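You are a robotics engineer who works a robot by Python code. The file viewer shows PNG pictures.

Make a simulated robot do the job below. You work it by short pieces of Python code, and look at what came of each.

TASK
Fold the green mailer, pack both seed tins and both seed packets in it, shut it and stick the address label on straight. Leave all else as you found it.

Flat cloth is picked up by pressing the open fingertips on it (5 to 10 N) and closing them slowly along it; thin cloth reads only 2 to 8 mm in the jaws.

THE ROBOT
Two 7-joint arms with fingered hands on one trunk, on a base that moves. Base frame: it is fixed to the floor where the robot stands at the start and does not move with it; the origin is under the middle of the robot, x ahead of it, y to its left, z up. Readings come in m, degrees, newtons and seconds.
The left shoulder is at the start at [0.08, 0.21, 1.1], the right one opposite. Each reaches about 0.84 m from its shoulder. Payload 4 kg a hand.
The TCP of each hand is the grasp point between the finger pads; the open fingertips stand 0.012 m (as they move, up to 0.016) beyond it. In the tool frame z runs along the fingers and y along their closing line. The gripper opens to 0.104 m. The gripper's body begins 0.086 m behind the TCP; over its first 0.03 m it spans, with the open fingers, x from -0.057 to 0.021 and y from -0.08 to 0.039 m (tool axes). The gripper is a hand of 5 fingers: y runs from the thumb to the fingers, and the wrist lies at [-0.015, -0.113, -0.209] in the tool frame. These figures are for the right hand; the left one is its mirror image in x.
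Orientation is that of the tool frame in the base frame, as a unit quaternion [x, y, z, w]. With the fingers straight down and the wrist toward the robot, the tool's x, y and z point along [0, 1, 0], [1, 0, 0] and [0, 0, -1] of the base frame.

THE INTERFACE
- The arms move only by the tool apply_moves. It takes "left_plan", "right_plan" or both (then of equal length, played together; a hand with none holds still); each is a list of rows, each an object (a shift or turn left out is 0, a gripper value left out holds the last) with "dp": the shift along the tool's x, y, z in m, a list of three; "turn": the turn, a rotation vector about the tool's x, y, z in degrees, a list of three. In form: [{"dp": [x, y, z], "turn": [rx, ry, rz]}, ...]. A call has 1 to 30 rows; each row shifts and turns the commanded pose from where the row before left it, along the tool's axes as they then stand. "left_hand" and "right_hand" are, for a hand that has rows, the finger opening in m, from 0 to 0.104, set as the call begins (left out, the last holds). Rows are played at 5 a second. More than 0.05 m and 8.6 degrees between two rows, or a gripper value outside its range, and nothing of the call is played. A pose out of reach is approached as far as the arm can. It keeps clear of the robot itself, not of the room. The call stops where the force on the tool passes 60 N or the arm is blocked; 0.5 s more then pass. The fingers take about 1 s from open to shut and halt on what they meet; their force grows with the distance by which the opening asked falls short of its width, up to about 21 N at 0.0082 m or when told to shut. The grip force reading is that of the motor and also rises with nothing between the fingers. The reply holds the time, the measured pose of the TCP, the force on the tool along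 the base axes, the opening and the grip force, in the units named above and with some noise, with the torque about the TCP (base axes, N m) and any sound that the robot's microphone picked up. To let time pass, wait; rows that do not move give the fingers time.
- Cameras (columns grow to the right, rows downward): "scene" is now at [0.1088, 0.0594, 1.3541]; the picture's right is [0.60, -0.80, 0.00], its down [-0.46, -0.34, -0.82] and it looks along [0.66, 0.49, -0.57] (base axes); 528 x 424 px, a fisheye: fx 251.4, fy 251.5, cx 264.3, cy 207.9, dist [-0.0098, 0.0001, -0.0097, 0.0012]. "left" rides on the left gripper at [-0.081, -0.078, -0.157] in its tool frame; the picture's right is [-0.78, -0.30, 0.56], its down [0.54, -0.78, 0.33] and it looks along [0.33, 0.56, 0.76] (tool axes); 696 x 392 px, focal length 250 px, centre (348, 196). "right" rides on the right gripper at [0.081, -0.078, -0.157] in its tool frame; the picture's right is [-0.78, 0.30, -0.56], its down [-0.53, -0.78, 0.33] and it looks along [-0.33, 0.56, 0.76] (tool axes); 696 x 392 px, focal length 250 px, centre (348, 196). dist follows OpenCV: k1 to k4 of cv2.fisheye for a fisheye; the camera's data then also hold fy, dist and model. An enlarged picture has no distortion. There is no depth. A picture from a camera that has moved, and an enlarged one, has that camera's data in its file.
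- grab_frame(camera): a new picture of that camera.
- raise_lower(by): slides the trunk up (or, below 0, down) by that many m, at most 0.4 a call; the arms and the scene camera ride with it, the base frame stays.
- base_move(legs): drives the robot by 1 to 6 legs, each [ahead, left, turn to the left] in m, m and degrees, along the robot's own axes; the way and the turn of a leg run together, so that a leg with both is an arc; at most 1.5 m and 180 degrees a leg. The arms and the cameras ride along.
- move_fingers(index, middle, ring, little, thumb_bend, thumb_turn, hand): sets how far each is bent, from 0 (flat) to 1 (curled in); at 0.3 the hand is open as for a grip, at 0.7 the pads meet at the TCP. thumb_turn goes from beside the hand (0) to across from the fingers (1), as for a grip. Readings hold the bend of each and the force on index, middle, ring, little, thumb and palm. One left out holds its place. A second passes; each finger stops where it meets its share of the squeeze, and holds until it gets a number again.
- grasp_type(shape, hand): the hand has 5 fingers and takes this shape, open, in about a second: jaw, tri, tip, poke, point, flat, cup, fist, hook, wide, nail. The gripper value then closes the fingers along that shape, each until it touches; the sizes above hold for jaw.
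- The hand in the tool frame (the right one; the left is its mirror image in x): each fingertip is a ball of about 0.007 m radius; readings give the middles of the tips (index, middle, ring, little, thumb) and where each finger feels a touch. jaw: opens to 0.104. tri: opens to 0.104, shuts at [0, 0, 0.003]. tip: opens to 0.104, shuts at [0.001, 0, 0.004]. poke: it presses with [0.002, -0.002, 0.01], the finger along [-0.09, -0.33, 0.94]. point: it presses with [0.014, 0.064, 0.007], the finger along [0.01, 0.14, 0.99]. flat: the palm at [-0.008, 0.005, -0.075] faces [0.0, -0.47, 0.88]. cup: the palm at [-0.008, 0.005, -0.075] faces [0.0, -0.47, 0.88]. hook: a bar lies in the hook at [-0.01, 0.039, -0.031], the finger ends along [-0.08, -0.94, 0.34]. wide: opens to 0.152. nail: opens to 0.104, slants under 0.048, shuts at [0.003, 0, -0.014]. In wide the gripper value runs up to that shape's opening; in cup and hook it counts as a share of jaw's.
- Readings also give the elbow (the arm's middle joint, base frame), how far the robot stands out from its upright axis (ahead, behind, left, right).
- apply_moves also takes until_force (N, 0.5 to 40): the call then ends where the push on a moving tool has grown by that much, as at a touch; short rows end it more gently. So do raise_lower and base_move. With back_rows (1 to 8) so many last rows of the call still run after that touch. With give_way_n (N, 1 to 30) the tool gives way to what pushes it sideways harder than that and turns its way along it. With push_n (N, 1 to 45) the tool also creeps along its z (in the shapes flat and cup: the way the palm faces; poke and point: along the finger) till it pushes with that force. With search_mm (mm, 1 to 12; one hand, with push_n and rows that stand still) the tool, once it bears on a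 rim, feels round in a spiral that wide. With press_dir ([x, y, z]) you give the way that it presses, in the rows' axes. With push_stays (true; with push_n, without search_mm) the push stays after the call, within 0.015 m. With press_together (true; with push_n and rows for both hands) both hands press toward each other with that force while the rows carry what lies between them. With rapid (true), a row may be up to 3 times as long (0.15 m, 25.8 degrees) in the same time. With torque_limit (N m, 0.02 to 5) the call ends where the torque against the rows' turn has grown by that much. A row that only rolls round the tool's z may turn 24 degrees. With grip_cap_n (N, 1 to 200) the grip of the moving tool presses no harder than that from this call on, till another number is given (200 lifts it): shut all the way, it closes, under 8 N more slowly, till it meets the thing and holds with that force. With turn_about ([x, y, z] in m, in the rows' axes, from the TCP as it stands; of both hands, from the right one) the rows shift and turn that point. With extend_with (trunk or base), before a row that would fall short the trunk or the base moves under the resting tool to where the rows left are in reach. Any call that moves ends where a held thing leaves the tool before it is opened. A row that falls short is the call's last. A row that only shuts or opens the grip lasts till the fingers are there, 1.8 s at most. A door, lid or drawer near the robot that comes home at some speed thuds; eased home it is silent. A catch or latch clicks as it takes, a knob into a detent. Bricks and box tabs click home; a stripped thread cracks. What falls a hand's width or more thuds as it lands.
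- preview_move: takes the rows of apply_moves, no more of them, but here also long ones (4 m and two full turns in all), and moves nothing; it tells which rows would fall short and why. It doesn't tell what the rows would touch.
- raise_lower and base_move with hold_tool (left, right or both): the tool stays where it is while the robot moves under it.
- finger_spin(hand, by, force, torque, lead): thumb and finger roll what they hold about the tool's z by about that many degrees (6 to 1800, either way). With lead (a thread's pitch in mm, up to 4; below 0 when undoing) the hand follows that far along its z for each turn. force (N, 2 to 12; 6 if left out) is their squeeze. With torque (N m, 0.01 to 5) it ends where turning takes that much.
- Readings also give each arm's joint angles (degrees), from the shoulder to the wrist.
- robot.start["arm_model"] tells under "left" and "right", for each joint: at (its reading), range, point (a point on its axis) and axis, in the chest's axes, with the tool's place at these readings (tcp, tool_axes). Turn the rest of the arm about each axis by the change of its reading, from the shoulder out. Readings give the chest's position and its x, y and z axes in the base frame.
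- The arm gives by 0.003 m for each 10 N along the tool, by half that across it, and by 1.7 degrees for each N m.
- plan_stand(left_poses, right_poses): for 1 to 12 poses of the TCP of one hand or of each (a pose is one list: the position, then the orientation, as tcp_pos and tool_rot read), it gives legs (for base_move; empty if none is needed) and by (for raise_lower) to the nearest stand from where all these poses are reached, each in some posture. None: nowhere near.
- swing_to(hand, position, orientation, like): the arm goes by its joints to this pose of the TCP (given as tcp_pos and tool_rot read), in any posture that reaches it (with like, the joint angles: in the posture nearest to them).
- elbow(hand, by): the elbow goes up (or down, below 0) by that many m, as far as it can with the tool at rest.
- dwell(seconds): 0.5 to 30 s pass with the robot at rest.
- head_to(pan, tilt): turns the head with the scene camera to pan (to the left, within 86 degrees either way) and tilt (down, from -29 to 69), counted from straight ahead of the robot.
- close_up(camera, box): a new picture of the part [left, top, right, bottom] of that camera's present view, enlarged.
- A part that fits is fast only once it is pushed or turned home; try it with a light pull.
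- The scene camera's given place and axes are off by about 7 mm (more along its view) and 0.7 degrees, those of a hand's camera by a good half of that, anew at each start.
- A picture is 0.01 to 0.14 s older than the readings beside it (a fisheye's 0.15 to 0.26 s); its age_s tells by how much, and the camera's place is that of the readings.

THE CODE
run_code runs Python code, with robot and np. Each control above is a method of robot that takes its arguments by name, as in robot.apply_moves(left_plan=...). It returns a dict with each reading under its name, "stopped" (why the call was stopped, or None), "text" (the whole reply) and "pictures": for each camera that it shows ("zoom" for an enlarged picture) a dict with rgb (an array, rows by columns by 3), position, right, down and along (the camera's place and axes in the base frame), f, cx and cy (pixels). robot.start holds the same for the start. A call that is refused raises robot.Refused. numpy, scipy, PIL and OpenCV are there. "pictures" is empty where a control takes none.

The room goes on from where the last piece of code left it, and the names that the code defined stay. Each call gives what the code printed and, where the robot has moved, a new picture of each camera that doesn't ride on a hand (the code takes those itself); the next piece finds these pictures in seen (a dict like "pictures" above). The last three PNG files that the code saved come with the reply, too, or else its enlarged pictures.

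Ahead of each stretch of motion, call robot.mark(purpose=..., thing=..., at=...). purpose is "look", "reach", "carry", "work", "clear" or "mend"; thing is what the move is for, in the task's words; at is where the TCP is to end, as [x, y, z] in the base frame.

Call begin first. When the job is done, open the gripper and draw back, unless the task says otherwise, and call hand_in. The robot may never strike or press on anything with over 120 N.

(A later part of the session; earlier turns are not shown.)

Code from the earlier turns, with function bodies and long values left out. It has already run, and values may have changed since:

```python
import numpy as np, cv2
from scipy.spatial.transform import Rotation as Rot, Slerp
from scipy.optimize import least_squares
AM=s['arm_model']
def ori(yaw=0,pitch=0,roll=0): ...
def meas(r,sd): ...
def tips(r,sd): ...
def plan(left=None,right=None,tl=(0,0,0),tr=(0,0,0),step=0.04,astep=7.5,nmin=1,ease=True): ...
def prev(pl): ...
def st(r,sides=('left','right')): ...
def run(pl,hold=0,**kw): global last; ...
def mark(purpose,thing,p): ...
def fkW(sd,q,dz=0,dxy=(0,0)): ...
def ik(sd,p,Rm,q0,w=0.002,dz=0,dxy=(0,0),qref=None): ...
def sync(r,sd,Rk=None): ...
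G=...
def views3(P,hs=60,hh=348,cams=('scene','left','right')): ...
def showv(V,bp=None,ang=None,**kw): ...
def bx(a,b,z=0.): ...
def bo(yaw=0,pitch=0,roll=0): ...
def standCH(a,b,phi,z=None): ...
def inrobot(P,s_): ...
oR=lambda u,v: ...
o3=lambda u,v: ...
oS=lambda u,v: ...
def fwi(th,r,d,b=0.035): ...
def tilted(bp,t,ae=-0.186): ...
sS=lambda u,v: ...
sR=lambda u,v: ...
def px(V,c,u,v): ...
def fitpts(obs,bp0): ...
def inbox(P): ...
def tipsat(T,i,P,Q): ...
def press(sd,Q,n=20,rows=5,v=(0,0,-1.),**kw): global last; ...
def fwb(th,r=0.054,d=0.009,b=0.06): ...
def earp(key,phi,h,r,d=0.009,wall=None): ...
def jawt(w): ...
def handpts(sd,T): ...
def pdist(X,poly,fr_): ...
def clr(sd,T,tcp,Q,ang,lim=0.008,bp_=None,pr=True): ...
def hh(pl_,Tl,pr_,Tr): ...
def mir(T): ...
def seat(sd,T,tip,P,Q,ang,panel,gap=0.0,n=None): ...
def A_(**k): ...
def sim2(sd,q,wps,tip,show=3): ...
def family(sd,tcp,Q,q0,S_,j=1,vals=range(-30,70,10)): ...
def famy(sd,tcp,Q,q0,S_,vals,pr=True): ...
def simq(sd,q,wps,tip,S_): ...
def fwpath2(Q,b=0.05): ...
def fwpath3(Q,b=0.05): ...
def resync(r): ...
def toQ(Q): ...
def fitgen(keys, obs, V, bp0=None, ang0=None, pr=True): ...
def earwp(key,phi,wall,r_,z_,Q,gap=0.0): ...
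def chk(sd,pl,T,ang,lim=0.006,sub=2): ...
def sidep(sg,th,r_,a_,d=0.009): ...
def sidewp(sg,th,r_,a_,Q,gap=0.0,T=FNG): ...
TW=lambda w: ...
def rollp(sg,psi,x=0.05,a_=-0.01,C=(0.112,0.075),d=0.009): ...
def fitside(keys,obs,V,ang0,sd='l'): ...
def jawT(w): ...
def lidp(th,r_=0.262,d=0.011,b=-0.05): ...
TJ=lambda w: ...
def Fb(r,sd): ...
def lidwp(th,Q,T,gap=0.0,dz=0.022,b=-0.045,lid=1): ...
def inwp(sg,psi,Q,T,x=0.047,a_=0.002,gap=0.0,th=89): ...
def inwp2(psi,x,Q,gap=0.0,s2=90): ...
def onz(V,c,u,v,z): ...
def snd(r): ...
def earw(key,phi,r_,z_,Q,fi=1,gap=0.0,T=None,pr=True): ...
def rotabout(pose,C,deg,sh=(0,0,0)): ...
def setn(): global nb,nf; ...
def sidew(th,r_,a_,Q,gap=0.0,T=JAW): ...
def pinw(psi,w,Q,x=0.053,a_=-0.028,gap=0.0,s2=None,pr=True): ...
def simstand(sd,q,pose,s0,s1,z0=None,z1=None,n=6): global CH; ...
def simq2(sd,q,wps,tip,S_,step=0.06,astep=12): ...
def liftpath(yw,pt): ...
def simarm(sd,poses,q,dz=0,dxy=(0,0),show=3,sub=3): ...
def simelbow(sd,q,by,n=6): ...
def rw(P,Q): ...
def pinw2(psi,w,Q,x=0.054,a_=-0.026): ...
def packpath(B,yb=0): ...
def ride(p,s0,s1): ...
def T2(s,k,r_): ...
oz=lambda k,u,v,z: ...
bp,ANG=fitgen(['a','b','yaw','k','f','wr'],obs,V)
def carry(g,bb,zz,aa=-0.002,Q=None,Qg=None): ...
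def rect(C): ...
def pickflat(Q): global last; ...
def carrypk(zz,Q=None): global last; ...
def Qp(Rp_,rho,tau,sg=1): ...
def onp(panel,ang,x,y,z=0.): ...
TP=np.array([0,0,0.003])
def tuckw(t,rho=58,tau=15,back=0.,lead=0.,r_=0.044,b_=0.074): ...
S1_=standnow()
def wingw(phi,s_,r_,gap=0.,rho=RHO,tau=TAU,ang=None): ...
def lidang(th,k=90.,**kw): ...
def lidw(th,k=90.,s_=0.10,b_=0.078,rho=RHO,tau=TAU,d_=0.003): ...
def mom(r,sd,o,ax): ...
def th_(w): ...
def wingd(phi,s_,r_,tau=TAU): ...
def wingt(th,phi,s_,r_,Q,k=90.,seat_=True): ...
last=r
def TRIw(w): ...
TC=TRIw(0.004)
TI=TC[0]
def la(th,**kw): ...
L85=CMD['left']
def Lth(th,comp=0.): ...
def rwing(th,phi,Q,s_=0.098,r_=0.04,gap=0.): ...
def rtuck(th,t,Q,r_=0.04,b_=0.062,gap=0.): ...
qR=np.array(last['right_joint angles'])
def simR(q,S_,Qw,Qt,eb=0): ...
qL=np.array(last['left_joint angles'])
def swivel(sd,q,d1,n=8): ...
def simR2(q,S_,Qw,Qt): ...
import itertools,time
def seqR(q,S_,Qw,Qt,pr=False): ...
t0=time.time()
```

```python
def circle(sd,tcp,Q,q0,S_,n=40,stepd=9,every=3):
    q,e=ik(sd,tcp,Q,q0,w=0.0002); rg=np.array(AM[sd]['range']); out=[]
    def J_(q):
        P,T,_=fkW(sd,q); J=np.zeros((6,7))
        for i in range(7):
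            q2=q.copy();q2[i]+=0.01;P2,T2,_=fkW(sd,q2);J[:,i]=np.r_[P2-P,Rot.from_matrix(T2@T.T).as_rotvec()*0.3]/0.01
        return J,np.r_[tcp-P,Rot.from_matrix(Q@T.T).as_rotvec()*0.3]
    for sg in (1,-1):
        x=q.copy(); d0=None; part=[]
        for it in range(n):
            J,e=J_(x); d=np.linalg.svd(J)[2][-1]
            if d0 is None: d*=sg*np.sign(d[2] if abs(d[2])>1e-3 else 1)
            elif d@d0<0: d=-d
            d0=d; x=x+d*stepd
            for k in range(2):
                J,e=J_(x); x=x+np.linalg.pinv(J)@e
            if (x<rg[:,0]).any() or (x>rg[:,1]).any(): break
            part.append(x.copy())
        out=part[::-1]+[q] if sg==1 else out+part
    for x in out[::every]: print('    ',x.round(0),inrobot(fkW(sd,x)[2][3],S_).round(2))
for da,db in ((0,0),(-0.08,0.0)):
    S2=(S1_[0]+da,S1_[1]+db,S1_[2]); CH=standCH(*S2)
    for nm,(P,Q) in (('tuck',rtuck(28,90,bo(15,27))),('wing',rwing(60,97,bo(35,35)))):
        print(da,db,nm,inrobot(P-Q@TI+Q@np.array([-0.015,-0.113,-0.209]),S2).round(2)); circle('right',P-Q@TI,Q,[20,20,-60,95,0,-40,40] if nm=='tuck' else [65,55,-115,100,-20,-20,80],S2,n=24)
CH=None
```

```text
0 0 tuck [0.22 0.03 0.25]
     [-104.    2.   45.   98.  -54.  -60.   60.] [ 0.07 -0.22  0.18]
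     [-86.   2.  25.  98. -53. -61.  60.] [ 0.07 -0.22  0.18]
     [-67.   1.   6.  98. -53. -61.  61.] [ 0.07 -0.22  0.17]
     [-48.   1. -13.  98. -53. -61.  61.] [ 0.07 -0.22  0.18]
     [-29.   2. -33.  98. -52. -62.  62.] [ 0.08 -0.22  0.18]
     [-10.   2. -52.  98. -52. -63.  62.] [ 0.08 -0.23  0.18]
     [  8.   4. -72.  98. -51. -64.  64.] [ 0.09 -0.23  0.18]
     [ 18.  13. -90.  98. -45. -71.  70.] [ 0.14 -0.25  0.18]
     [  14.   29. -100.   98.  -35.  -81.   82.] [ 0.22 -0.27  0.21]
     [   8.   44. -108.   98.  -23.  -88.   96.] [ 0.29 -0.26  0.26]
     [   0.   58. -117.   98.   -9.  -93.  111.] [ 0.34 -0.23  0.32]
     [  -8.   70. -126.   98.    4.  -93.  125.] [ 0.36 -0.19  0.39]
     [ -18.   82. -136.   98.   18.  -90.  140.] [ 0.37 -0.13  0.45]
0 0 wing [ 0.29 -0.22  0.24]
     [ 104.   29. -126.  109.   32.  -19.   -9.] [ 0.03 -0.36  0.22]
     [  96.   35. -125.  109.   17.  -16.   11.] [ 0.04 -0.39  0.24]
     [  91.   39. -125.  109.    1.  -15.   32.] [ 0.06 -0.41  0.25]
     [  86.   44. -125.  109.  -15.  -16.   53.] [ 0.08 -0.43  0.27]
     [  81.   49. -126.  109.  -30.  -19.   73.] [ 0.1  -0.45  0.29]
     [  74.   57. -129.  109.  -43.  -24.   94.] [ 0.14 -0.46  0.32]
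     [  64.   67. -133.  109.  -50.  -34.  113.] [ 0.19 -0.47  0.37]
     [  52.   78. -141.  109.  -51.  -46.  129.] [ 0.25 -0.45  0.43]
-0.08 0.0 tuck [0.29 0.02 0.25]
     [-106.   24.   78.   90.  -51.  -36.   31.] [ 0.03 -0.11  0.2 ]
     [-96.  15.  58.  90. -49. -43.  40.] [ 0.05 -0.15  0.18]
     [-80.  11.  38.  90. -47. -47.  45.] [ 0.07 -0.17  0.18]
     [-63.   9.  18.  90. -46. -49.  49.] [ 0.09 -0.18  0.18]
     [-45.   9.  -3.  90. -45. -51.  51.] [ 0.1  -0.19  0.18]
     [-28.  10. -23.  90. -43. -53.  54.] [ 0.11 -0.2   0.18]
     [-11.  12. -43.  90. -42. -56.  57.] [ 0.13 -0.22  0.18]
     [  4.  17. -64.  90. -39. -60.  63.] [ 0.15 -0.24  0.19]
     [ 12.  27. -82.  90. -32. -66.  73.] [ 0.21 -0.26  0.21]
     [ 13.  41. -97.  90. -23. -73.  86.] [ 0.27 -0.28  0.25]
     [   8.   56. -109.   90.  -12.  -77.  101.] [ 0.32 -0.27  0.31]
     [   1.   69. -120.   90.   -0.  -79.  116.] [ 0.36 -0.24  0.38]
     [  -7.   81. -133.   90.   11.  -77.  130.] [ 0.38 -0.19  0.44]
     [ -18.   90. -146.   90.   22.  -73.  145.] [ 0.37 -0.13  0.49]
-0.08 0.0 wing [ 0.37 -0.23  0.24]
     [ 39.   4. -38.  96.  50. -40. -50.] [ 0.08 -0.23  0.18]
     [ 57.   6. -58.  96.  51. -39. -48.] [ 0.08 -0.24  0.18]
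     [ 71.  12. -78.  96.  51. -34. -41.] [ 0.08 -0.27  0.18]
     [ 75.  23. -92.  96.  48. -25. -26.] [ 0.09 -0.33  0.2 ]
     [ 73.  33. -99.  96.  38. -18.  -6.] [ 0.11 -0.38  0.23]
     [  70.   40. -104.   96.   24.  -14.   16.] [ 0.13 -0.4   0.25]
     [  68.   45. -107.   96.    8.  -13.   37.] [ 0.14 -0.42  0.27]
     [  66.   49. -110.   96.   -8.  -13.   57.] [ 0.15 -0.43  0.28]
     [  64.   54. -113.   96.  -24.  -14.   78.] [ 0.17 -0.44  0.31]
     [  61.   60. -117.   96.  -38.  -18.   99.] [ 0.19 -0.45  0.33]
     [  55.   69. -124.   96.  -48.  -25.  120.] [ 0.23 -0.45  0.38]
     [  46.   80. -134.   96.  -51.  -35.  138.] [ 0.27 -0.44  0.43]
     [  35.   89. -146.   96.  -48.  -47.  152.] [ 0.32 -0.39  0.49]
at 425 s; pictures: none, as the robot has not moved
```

```python
CH=None
for Qw,Qt,nm in ((bo(15,27,15),bo(15,25),'a'),(bo(5,25,22),bo(10,25),'b'),(bo(0,15,25),bo(10,25),'c'),(bo(25,30,0),bo(15,25),'d')):
    print(nm)
    q,m=simq2('right',qR,[(bx(0.0,0.008,0.06),bo(0,3)),(bx(-0.02,-0.02,0.115),bo(3,12,5)),(bx(-0.02,-0.125,0.125),Qw),rwing(78,80,Qw,0.085,0.045,gap=0.008)],TI,S1_); print('  ',np.round(m,2),q.round(0))
    for th,ph in ((72,96),(60,96),(50,94)):
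        P,Q=rwing(th,ph,Qw,0.085,0.045); q,m=simq2('right',q,[(P,Q)],TI,S1_); print('  ',th,inbox(P).round(3),q.round(0),clr('right',TC,P-Q@TI,Q,la(th,wr=ph),0.015))
    q,m=simq2('right',q,[(bx(-0.08,-0.135,0.14),Qw),(bx(-0.12,-0.05,0.16),Qt),rtuck(28,52,Qt),rtuck(28,103,Qt)],TI,S1_); print('  ',np.round(m,2),q.round(0),inrobot(fkW('right',q)[2][3],S1_).round(2))
```

```text
a
   [ 0.27  0.   85.66 18.56 36.88] [  72.   53. -121.  112.  -17.  -39.   89.]
   72 [ 0.004 -0.11   0.141] [  71.   49. -122.  112.  -20.  -42.   88.] {'wr': ('i7', 0)}
   60 [-0.009 -0.11   0.125] [  74.   47. -127.  111.  -25.  -41.   90.] {'wr': ('i7', 0)}
   50 [-0.016 -0.112  0.11 ] [  77.   45. -130.  110.  -30.  -39.   92.] {'lid': ('i2', 14), 'wr': ('i7', 0)}
   [ 0.2   0.   97.22  2.   -7.4 ] [  56.   -7. -109.   97.  -53.  -56.   53.] [ 0.04 -0.2   0.18]
b
   [ 0.27  0.   85.72 17.69 36.22] [  73.   47. -121.  113.  -19.  -46.   95.]
   72 [ 0.004 -0.11   0.141] [  72.   43. -122.  113.  -23.  -49.   96.] {'wr': ('i7', 0)}
   60 [-0.009 -0.11   0.125] [  75.   42. -127.  112.  -28.  -48.   98.] {'wr': ('i7', 0)}
   50 [-0.016 -0.112  0.11 ] [  78.   41. -131.  110.  -32.  -47.  101.] {'wr': ('i7', 0)}
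   [  0.16   0.    94.64   2.   -16.62] [  54.  -17. -102.   95.  -63.  -53.   54.] [ 0.01 -0.16  0.19]
c
   [ 0.27  0.   85.67 25.25 35.44] [  71.   47. -112.  113.    1.  -50.   84.]
   72 [ 0.004 -0.11   0.141] [  69.   43. -114.  113.   -4.  -52.   85.] {'wr': ('i7', 0)}
   60 [-0.009 -0.11   0.125] [  73.   41. -119.  113.   -9.  -51.   87.] {'wr': ('i7', 0)}
   50 [-0.016 -0.112  0.11 ] [  76.   40. -123.  112.  -12.  -49.   89.] {'wr': ('i7', 0)}
   [ 0.19  0.   94.63  2.63 -7.82] [  74.   -8. -130.   95.  -57.  -62.   60.] [ 0.06 -0.19  0.18]
d
   [ 0.27  0.   84.22 16.52 37.47] [  68.   59. -123.  112.  -22.  -38.   83.]
   72 [ 0.004 -0.111  0.141] [  66.   55. -124.  112.  -25.  -41.   83.] {'tuck': ('i0', 8), 'wr': ('i5', 0)}
   60 [-0.009 -0.112  0.125] [  69.   53. -128.  111.  -30.  -40.   84.] {'tuck': ('i0', 6), 'wr': ('i4', 0)}
   50 [-0.016 -0.113  0.11 ] [  72.   51. -131.  110.  -34.  -39.   86.] {'lid': ('i1', 7), 'tuck': ('i0', 7), 'wr': ('i4', 0)}
   [ 0.2   0.   97.22  2.   -6.62] [  58.   -7. -112.   97.  -53.  -56.   54.] [ 0.05 -0.2   0.18]
at 425 s; pictures: none, as the robot has not moved
```

```python
def trial(q,S_,Qw,Qt,eb0=0,eb1=0):
    if eb0: q=simelbow('right',q,eb0,3)
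    q,m=simq2('right',q,[(bx(0.0,0.008,0.06),bo(0,3)),(bx(-0.02,-0.02,0.115),bo(0,10,5)),(bx(-0.02,-0.125,0.125),Qw),(bx(0.004,-0.112,0.141),Qw),(bx(-0.016,-0.112,0.11),Qw)],TI,S_); s_='wing %s %s'%(np.round(m,2),q.round(0))
    if eb1: q=simelbow('right',q,eb1,3); s_+=' eb %s'%q.round(0)
    q,m=simq2('right',q,[(bx(-0.08,-0.135,0.14),Qw),(bx(-0.12,-0.05,0.16),Qt),(bx(-0.097,0.062,0.141),Qt),(bx(-0.082,0.062,0.108),Qt)],TI,S_); s_+='\n     tuck %s %s %s'%(np.round(m,2),q.round(0),inrobot(fkW('right',q)[2][3],S_).round(2))
    q,m=simq2('right',q,[(bx(-0.03,0,0.15),bo(10,15)),(bx(-0.04,0,0.08),bo(10,15))],TI,S_); s_+='\n     lid %s %s'%(np.round(m,2),q.round(0))
    print('  ',s_); return q
np.set_printoptions(suppress=True)
for da in (0,-0.06):
    S2=(S1_[0]+da,S1_[1],S1_[2]); CH=None; q=simstand('right',qR,meas(last,'right'),S1_,S2,n=3)
    for eb0,eb1 in ((0,0),(0.06,0),(0.1,0),(0,0.06)):
        print(da,eb0,eb1); trial(q,S2,bo(0,15,25),bo(10,22),eb0,eb1)
CH=None
```

```text
0 0 0
   wing [ 0.27  0.   84.09 23.87 33.86] [  77.   40. -123.  112.  -12.  -48.   88.]
     tuck [ 0.18  0.   96.25  4.84 -9.37] [  72.   -9. -127.   96.  -54.  -64.   56.] [ 0.05 -0.18  0.18]
     lid [  0.15   0.    98.71  21.84 -13.27] [  80.   -5. -121.   99.  -36.  -60.   42.]
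0 0.06 0
   wing [ 0.28  0.   84.08 20.08 56.9 ] [  60.   58. -127.  112.  -14.  -53.  115.]
     tuck [ 0.25  0.   96.24  8.32 31.64] [  6.  32. -93.  96. -27. -88.  84.] [ 0.23 -0.25  0.22]
     lid [ 0.28  0.   98.7  28.31 32.16] [ 28.  32. -99.  99. -18. -76.  75.]
0 0.1 0
   wing [ 0.27  0.   84.08 15.82 66.29] [  52.   67. -131.  112.  -15.  -56.  130.]
     tuck [ 0.24  0.   96.24  6.86 46.88] [   2.   47. -104.   96.  -13.  -93.   98.] [ 0.3  -0.24  0.27]
     lid [ 0.28  0.   98.7  24.54 49.21] [  21.   49. -110.   99.   -6.  -80.   93.]
0 0 0.06
   wing [ 0.27  0.   84.09 23.87 33.86] [  77.   40. -123.  112.  -12.  -48.   88.] eb [  63.   55. -126.  112.  -14.  -52.  111.]
     tuck [ 0.24  0.   96.24  8.39 25.64] [  6.  26. -87.  96. -32. -85.  79.] [ 0.21 -0.24  0.21]
     lid [ 0.27  0.   98.7  30.8  24.22] [ 30.  24. -94.  99. -23. -73.  68.]
-0.06 0 0
   wing [ 0.26  0.   73.23 37.26 32.9 ] [  68.   33. -104.  102.   -1.  -45.   71.]
     tuck [  0.11   0.    90.47  21.17 -23.45] [  76.  -23. -110.   90.  -55.  -47.   39.] [ 0.03 -0.11  0.2 ]
     lid [  0.07   0.    90.51  12.67 -28.88] [  89.  -23. -108.   91.  -36.  -47.   18.]
-0.06 0.06 0
   wing [ 0.27  0.   73.22 30.68 56.87] [  56.   57. -116.  102.   -5.  -46.  107.]
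     tuck [ 0.26  0.   90.46 21.24 45.95] [  6.  46. -97.  90. -13. -83.  91.] [ 0.29 -0.26  0.27]
     lid [ 0.29  0.   90.47 34.71 47.18] [  22.   47. -100.   90.   -5.  -71.   83.]
-0.06 0.1 0
   wing [ 0.26  0.   73.22 23.63 67.98] [  49.   68. -123.  102.   -7.  -47.  124.]
     tuck [ 0.24  0.   90.45 17.05 58.53] [   3.   59. -108.   90.   -2.  -84.  104.] [ 0.34 -0.24  0.32]
     lid [ 0.29  0.   90.46 34.58 60.42] [  17.   60. -111.   90.    4.  -71.   97.]
-0.06 0 0.06
   wing [ 0.26  0.   73.23 37.26 32.9 ] [  68.   33. -104.  102.   -1.  -45.   71.] eb [  60.   49. -112.  102.   -4.  -45.   96.]
     tuck [ 0.25  0.   90.46 22.87 36.58] [  7.  37. -89.  90. -21. -80.  82.] [ 0.26 -0.25  0.24]
     lid [ 0.28  0.   90.47 36.18 37.53] [ 23.  38. -91.  90. -11. -69.  73.]
at 425 s; pictures: none, as the robot has not moved
```

```python
CH=None
Qw=bo(0,15,25); Qt=bo(10,22)
Pw=rwing(80,80,Qw,0.085,0.045,gap=0.006)
mark('reach','green mailer (right wing)',Pw[0]-Qw@TI)
r=robot.elbow(hand='right',by=0.06); last=r; sync(r,'right',bo(0,1)); st(r)
r=run(plan(right=[(bx(-0.003,0.0,0.058),bo(0,2))],step=0.03)); print(Fb(r,'left'))
pl=plan(right=[(bx(-0.018,-0.015,0.108),bo(0,10,5)),(bx(-0.025,-0.075,0.122),bo(0,14,18)),(bx(-0.018,-0.128,0.13),Qw),Pw],tr=TI)
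chk('right',pl,TC,la(85),0.015); prev(pl)
V=views3(bx(0,0,0.15),hs=110); showv(V,bp,la(85),only=['lid','tuck','wl','wr','front'])
```

```text
t 426.0 stopped: None
  left p [ 0.0064 -0.0437  0.1703] err [0.3 0.8 1.3] 0.4deg F [-0.3  1.   1.4] w 0.0078 ff [5.6, 2.2, 0.1, 0.0, 7.8, 0.0] q [16.5, 33.7, -7.5, 66.3, 62.3, -82.5, -4.5] elb [-0.35  0.08  0.21]
  right p [-0.0516 -0.125   0.0125] err [-1.  -0.   7.6] 0.5deg F [-2.  -0.  15.2] w 0.0846 ff [0.0, 8.4, 0.1, 0.0, 8.2, 0.1] q [8.8, 52.8, -100.3, 74.8, 14.6, -70.3, 93.9] elb [-0.2  -0.43  0.3 ]
  + left_touch [[-0.0074, 0.0036, 0.0039], [0.0107, 0.004, 0.0054], None, None, [0.0005, -0.0041, 0.001]]
  + right_touch [None, [-0.0115, 0.0488, 0.0122], None, None, [0.0021, -0.0576, 0.0092]]
t 427.6 stopped: None
  right p [-0.0611 -0.126   0.0576] err [-2.1  0.6 -0.4] 0.4deg F [-1.   0.7 -0.1] w 0.0864 ff [0.0, 0.0, 0.0, 0.0, 0.1, 0.1] q [10.6, 55.8, -99.1, 83.8, 16.0, -78.2, 93.0] elb [-0.2  -0.44  0.31]
  + left_touch [[-0.0052, 0.0044, 0.0052], [0.0101, 0.0037, 0.0039], [0.0282, 0.0035, 0.0001], None, [0.0006, -0.0037, 0.0008]]
  + right joints allow a turn about the tool's z of [120.0, -60.0]
[-0.4  0.7  3.2]
right 7 rows {'wr': ('i7', 3, 'row7')}
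7 rows: every row is in reach
right fingertips at the last pose, as now bent (base frame): [[0.619, 0.452, 0.962], [0.625, 0.437, 0.955], [0.573, 0.379, 0.986], [0.576, 0.365, 0.986], [0.528, 0.415, 0.935]]
at 428 s; pictures: scene, z0.png, z1.png, z2.png
```

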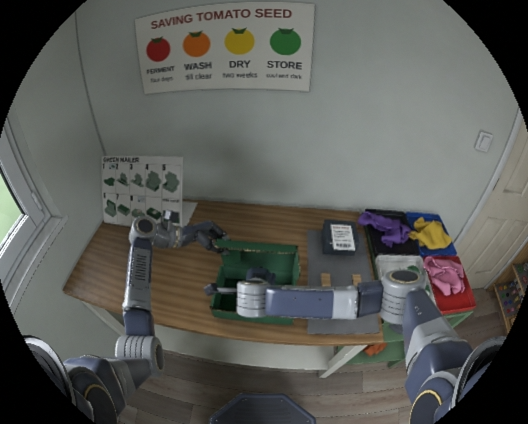

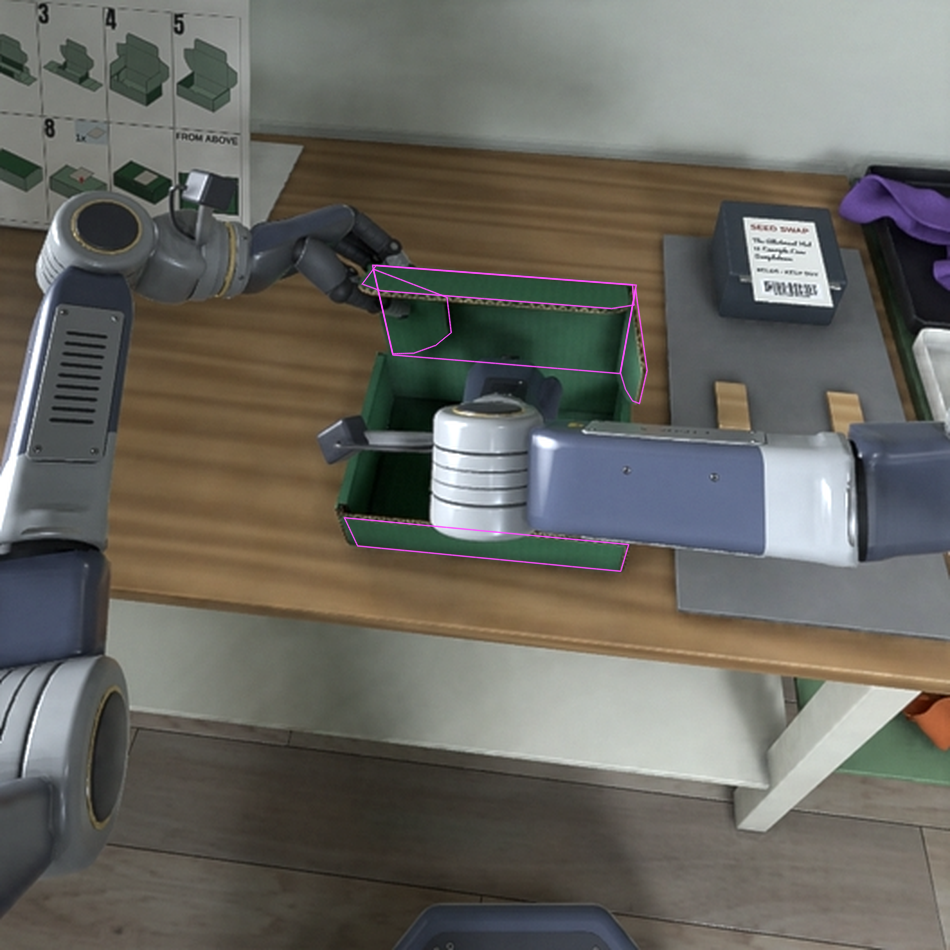

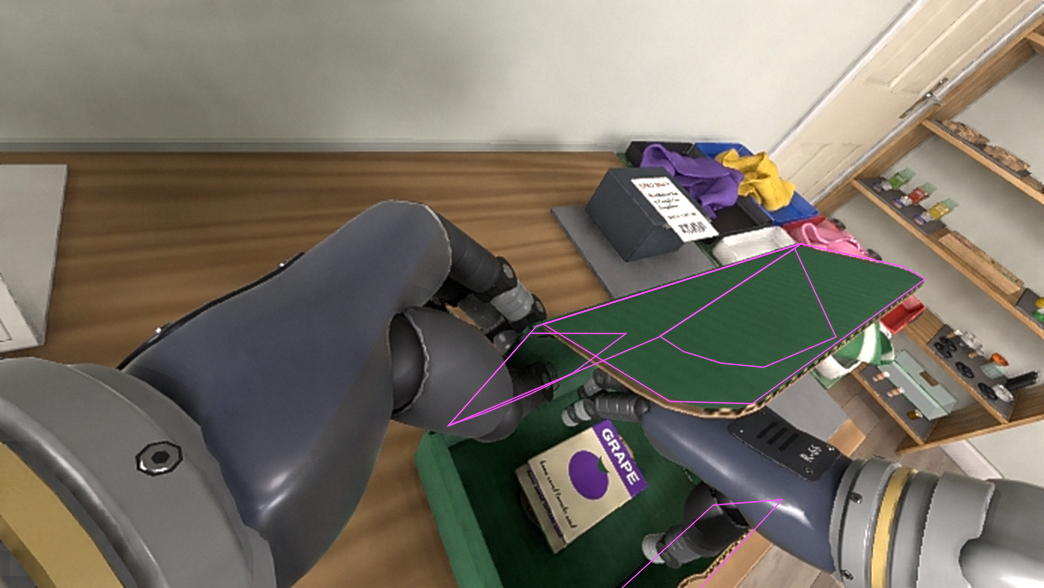

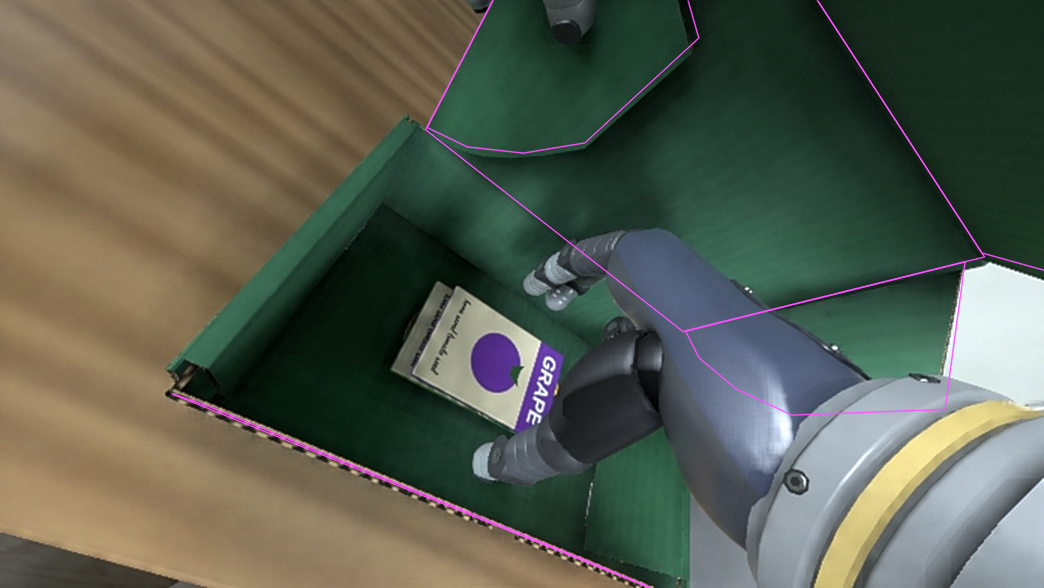

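```python
pl=plan(right=[(bx(-0.018,-0.015,0.108),bo(0,10,5)),(bx(-0.028,-0.075,0.122),bo(0,14,18)),(bx(-0.02,-0.128,0.13),Qw),Pw],tr=TI,step=0.032)
r=run(pl,right_hand=0.004,grip_cap_n=200); print(Fb(r,'left'),r['left_finger forces']); print(np.array([inbox(t) for t in tips(r,'right')]).round(3)); print(np.array(r['right_fingertips']))
V=views3(bx(0,0,0.15),hs=110); showv(V,bp,la(85),only=['lid','tuck','wl','wr','front','s2r'])
```

```text
t 429.9 stopped: None
  right p [-0.0522 -0.2645  0.1477] err [-5.4 -1.3 -0.1] 0.5deg F [ 0.1 -0.3  0.6] w 0.0283 ff [0.1, 0.0, 0.0, 0.0, 0.1, 0.1] q [58.8, 68.3, -121.7, 115.2, -4.6, -51.8, 115.9] elb [-0.29 -0.63  0.37]
  + left_touch [[-0.0071, 0.004, 0.0045], [0.0112, 0.0028, 0.0055], [0.0267, 0.0004, 0.0017], None, [0.001, -0.005, 0.0015]]
  + right joints allow a turn about the tool's z of [110.0, -340.0]
[-0.5  1.3  2.2] [10.7, 3.2, 0.5, 0.0, 13.7, 0.0]
[[ 0.024 -0.13   0.153]
 [ 0.021 -0.147  0.144]
 [-0.019 -0.183  0.185]
 [-0.022 -0.196  0.183]
 [-0.02  -0.134  0.14 ]]
[[ 0.0091  0.0212  0.0042]
 [-0.0093  0.0177  0.0047]
 [-0.0245 -0.0064 -0.0562]
 [-0.0371 -0.0081 -0.0614]
 [-0.0002 -0.0239  0.0027]]
at 431 s; pictures: scene, z0.png, z1.png, z2.png
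```

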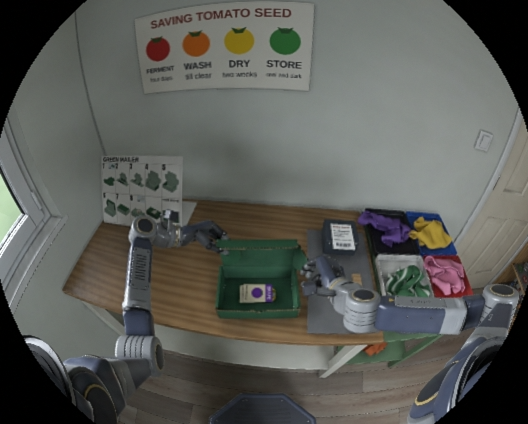

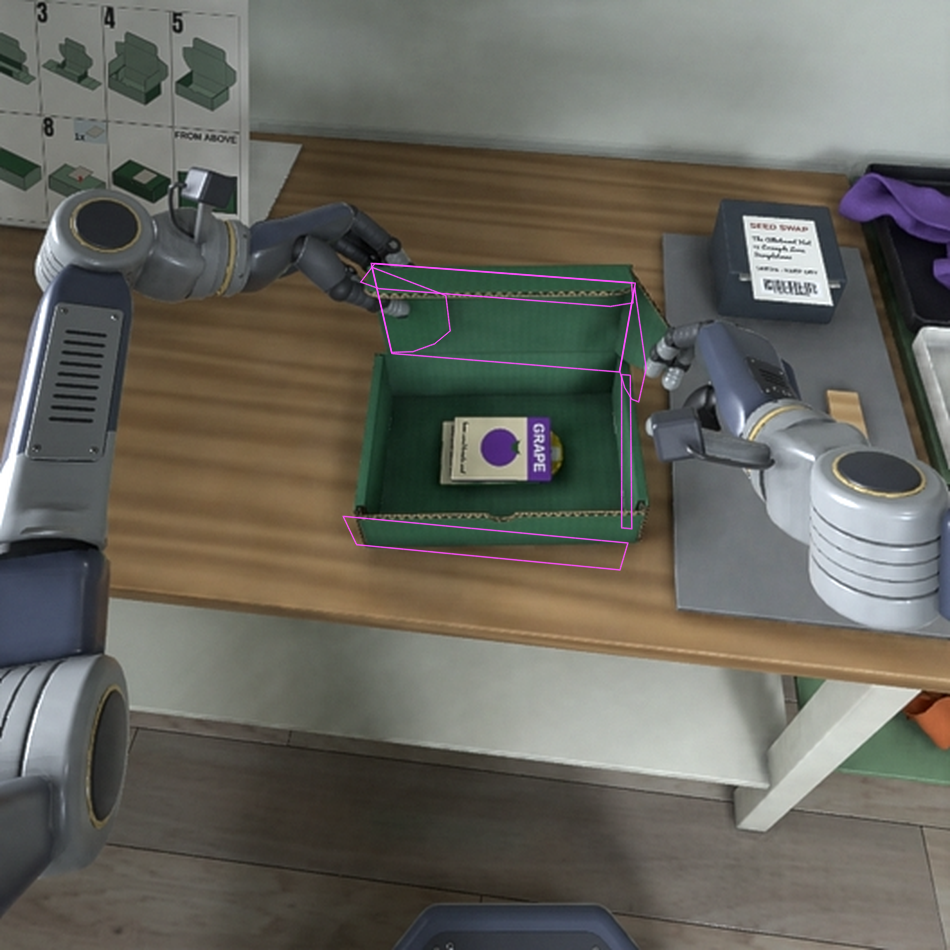

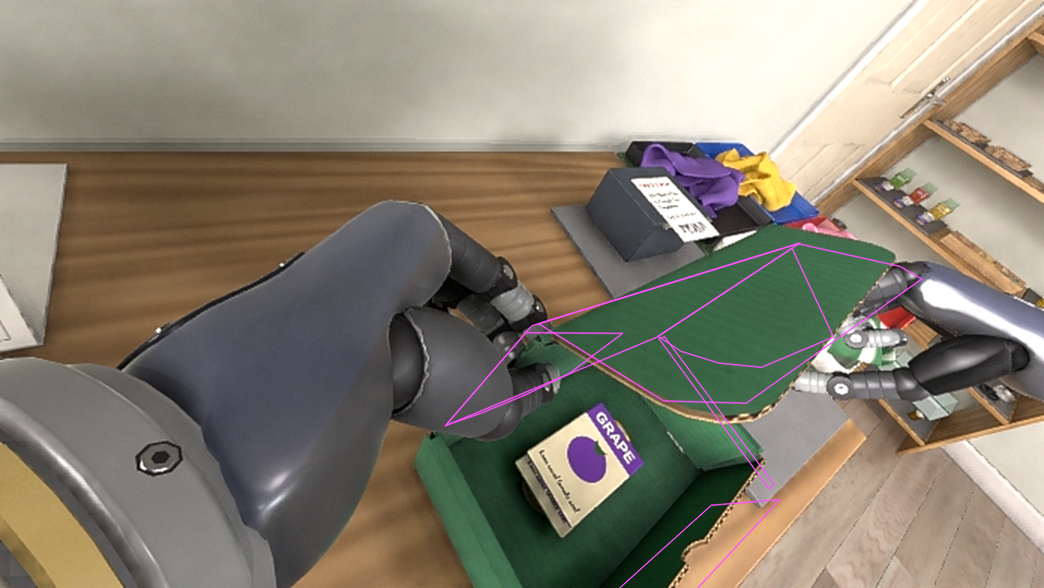

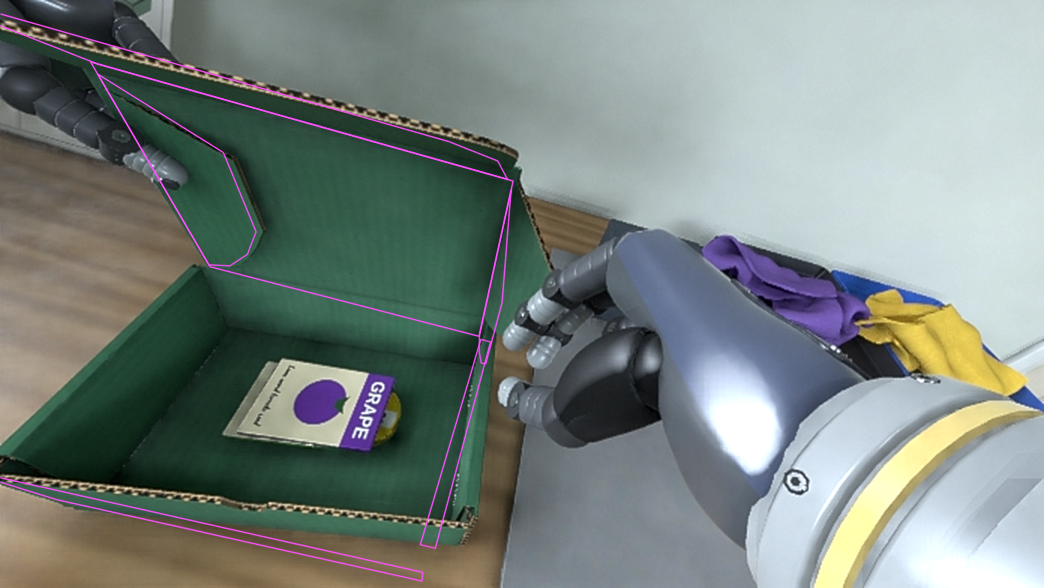

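```python
r=last
obs=[(('front',2),'scene',356,517),(('front',1),'scene',646,512),(('front',1),'right',472,525),(('front',0),'right',462,543),(('lid',1),'scene',632,265),(('lid',1),'right',521,168),(('wr',4),'scene',668,324),(('wr',4),'right',552,268),(('lid',3),'right',207,266),(('front',1),'left',762,461),(('tuck',2,3),'scene',500,295),(('tuck',2,3),'right',300,100),(('lid',2),'left',528,324),(('front',0),'scene',638,541),(('front',3),'scene',365,545)]
b_,a_=fitgen(['a','b','yaw','f','k','lid','t','wr'],obs,V,ang0=la(85,wr=60))
showv(V,b_,a_,only=['lid','tuck','wl','wr','front','s2r'])
```

```text
{'a': -44.2, 'b': -133.2, 'yaw': 7.1, 'f': 84.4, 'k': 90.9, 'lid': 3.6, 't': 59.2, 'wr': 64.4} res [3.4, 0.3, 4.3, 5.6, 3.0, 4.3, 4.9, 0.5, 0.6, 2.9, 1.0, 0.5, 1.3, 0.9, 4.8]
at 431 s; pictures: z0.png, z1.png, z2.png
```

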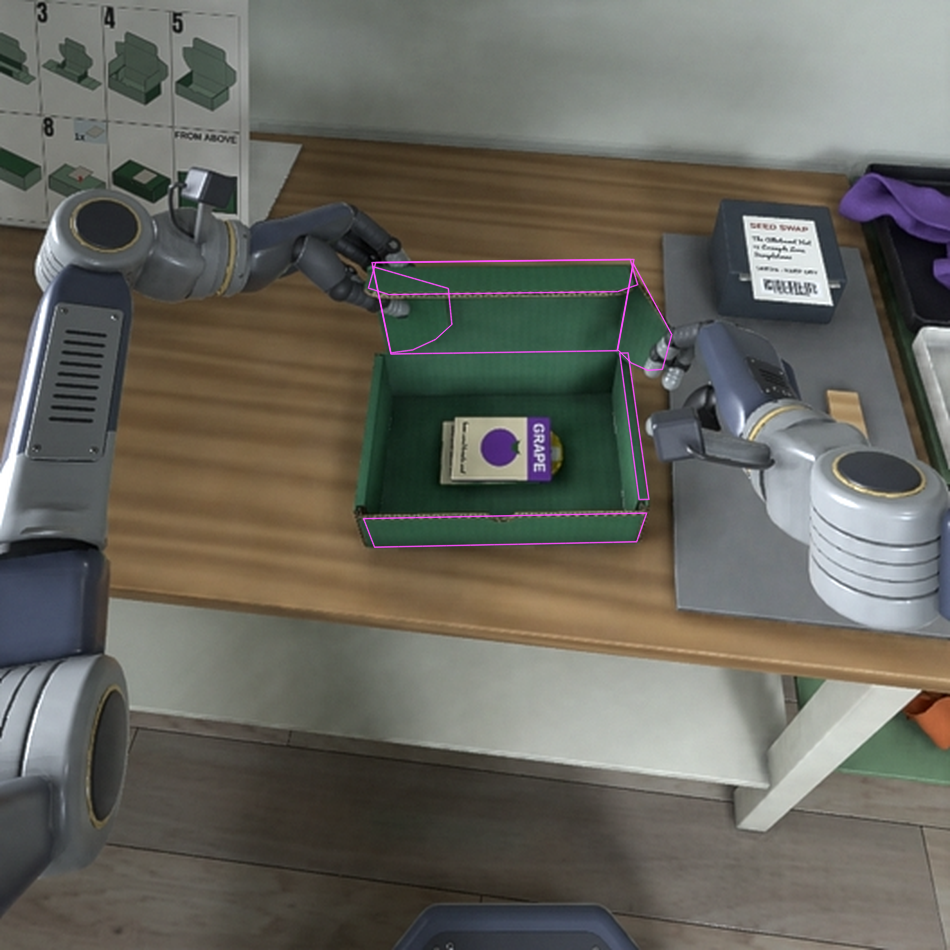

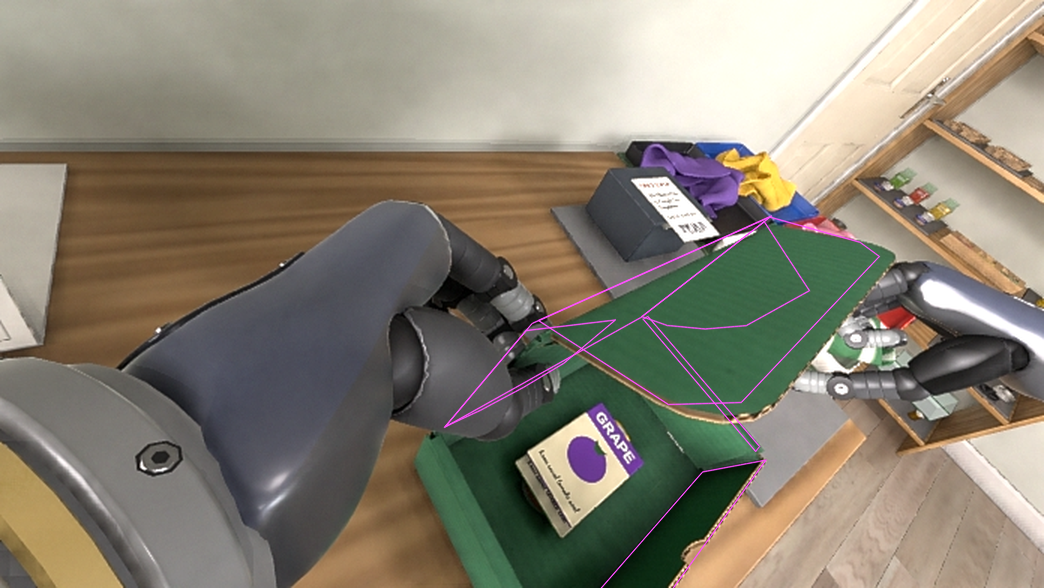

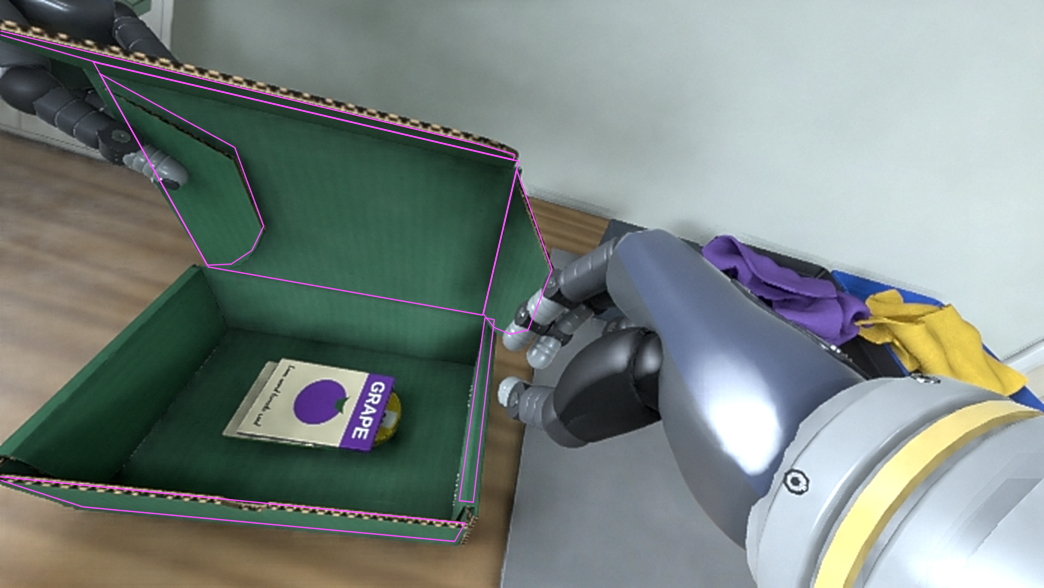

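```python
G['BE']=0.118
b_,a_=fitgen(['a','b','yaw','f','k','lid','t','wr'],obs,V,ang0=la(85,wr=60))
bp[:]=b_; setn(); ANG.update(wr=a_['wr'],t=55,f=a_['f'])
HG=onp('lid',la(85),0,0)[0]; print((L85[0]-HG)@onp('lid',la(85),0,0)[1], np.array([inbox(t) for t in tips(last,'right')]).round(3))
Qw=bo(-4,15,25)
Pw=rwing(84,64,Qw,0.085,0.048,gap=0.005); print(inbox(Pw[0]))
pl=plan(right=[(bx(-0.008,-0.148,0.148),Qw),Pw],tr=TI,step=0.02,ease=False)
chk('right',pl,TC,la(85),0.015); chk('right',pl,TRIw(0.026),la(85),0.015)
```

```text
{'a': -43.8, 'b': -132.1, 'yaw': 6.7, 'f': 84.3, 'k': 91.8, 'lid': 2.7, 't': 59.0, 'wr': 63.4} res [0.1, 1.6, 1.9, 3.2, 2.5, 4.3, 5.3, 0.9, 0.2, 4.4, 1.0, 0.5, 0.7, 0.6, 1.4]
[0.09584071 0.08124181 0.00513837] [[-0.002 -0.125  0.153]
 [-0.007 -0.141  0.144]
 [-0.05  -0.173  0.185]
 [-0.054 -0.185  0.183]
 [-0.046 -0.124  0.14 ]]
[ 0.02898144 -0.14358098  0.15480596]
right 4 rows {'wr': ('t8', 4, 'row4')}
right 4 rows {'wr': ('i6', 0, 'row1')}
at 431 s; pictures: none, as the robot has not moved
```

```python
pl=plan(right=[(bx(-0.014,-0.150,0.148),Qw),Pw],tr=TI,step=0.016,ease=False)
mark('mend','green mailer (right wing)',pl['right'][-1][0])
r=run(pl,right_hand=0.003); print(Fb(r,'left'),r['left_finger forces']); print(np.array([inbox(t) for t in tips(r,'right')]).round(3)); print(np.array(r['right_fingertips']))
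V=views3(bx(0,0,0.15),hs=110); showv(V,bp,la(85),only=['lid','tuck','wl','wr','front','s2r'])
```

```text
t 432.0 stopped: None
  right p [-0.0107 -0.2829  0.1529] err [-3.3 -3.   0.7] 0.3deg F [ 0.9 -0.6  0. ] w 0.0041 ff [0.0, 0.0, 0.0, 0.1, 0.1, 0.1] q [57.8, 74.4, -119.5, 108.2, 1.3, -40.9, 115.3] elb [-0.28 -0.64  0.41]
  + left_touch [[-0.0065, 0.004, 0.0049], [0.0112, 0.0032, 0.0042], [0.0275, 0.0009, 0.0017], None, [0.001, -0.0055, 0.0008]]
  + right joints allow a turn about the tool's z of [130.0, -330.0]
[ 0.1 -0.9  1.5] [10.3, 3.1, 0.4, 0.1, 13.4, 0.0]
[[ 0.025 -0.146  0.155]
 [ 0.025 -0.162  0.147]
 [-0.009 -0.197  0.188]
 [-0.013 -0.209  0.19 ]
 [ 0.008 -0.151  0.148]]
[[ 0.0088  0.0087  0.0038]
 [-0.0089  0.0094  0.0046]
 [-0.026  -0.0074 -0.0548]
 [-0.0364 -0.008  -0.0621]
 [-0.0001 -0.0087  0.0029]]
at 432 s; pictures: scene, z0.png, z1.png, z2.png
```

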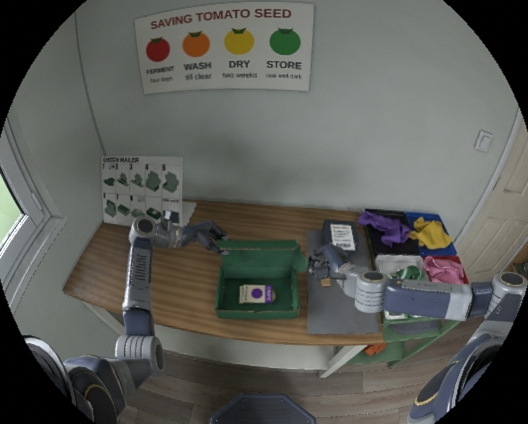

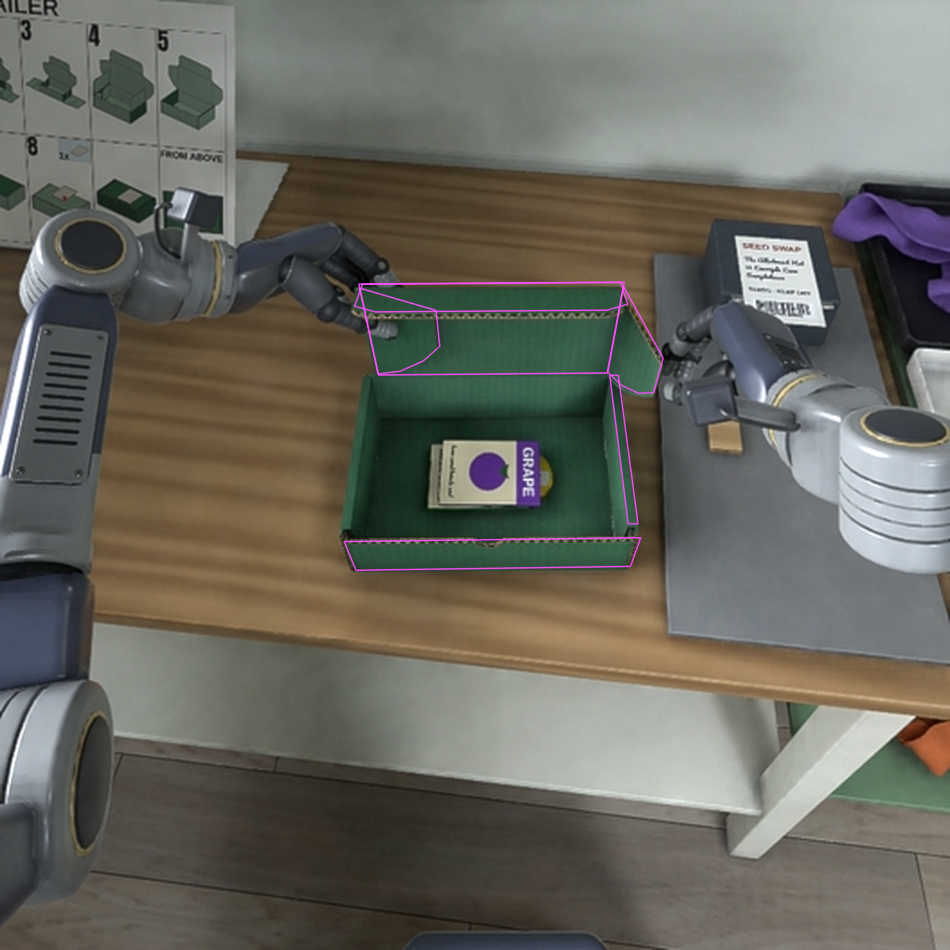

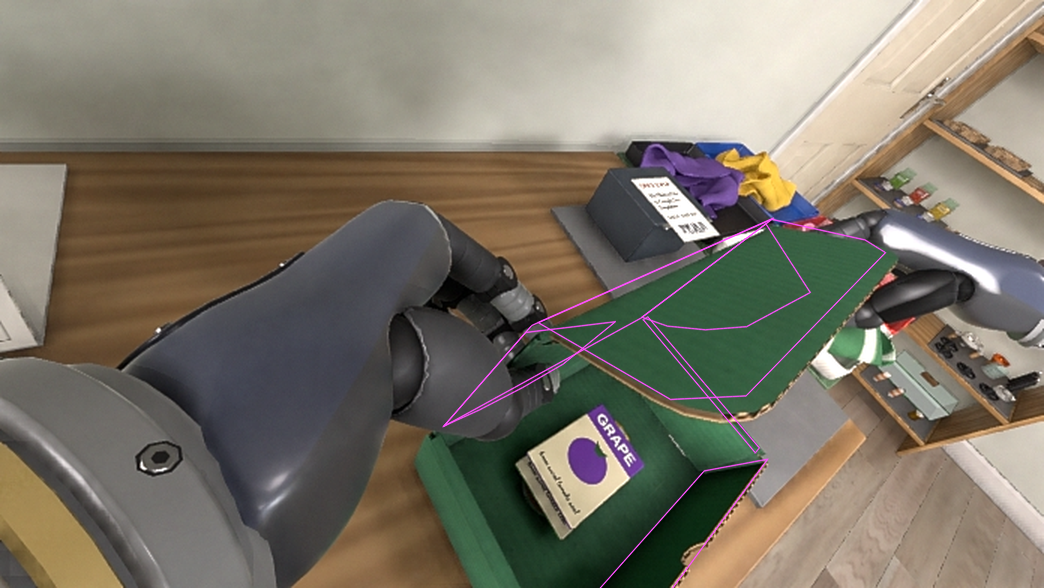

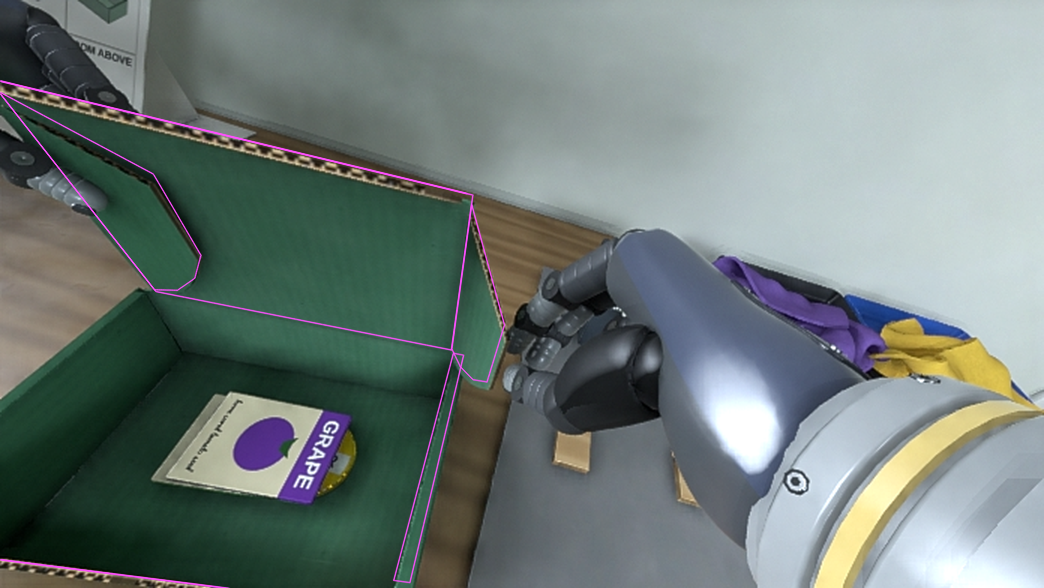

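```python
def both(ls,rs,tr=TI):
    return {'left':ls,'right':[(P-Q@tr,Q) for P,Q in rs]}
ths=[84.5,83,80.5,77.5,74.5,72]; phs=[70,80,90,97,100,101]
pl=both([Lth(t,0.001*min(1,(85-t)/8)) for t in ths],[rwing(t,p,Qw,0.085,0.043) for t,p in zip(ths,phs)])
mark('work','green mailer (wings in, lid down)',Lth(50)[0])
r=run(pl); print(Fb(r,'left'),Fb(r,'right'),snd(r)); print(np.array([inbox(t) for t in tips(r,'right')]).round(3))
V=views3(bx(0,0,0.12),hs=90); showv(V,bp,la(72,wr=98),only=['lid','tuck','wl','wr','front','s2r'])
```

```text
t 433.7 stopped: None
  left p [-0.0146 -0.047   0.1665] err [-0.  -0.1  3.9] 0.4deg F [-0.   0.7  5.7] w 0.0038 ff [11.1, 3.6, 0.4, 0.0, 12.7, 0.0] q [17.6, 24.2, -6.1, 76.3, 65.1, -77.8, -15.8] elb [-0.39  0.06  0.19]
  right p [-0.0398 -0.2475  0.1397] err [-4.6 -1.4  1. ] 0.5deg F [-0.  -0.6  1.2] w 0.0034 ff [0.9, 0.0, 0.0, 0.0, 0.0, 0.0] q [53.8, 68.5, -121.0, 110.4, -4.1, -49.4, 117.2] elb [-0.27 -0.62  0.38]
  + left_touch [[-0.0046, 0.0043, 0.0059], [0.01, 0.0031, 0.0052], [0.0271, 0.0014, 0.002], None, [0.0022, -0.0047, 0.0011]]
  + right_touch [[0.0142, 0.0073, 0.0122], None, None, None, None]
  + left joints allow a turn about the tool's z of [80.0, -160.0]
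  + right joints allow a turn about the tool's z of [120.0, -340.0]
[0.  0.7 5.7] [-0.1 -0.6  1.2] []
[[ 0.    -0.107  0.142]
 [ 0.    -0.123  0.134]
 [-0.034 -0.159  0.175]
 [-0.038 -0.171  0.176]
 [-0.017 -0.112  0.135]]
at 434 s; pictures: scene, z0.png, z1.png, z2.png
```

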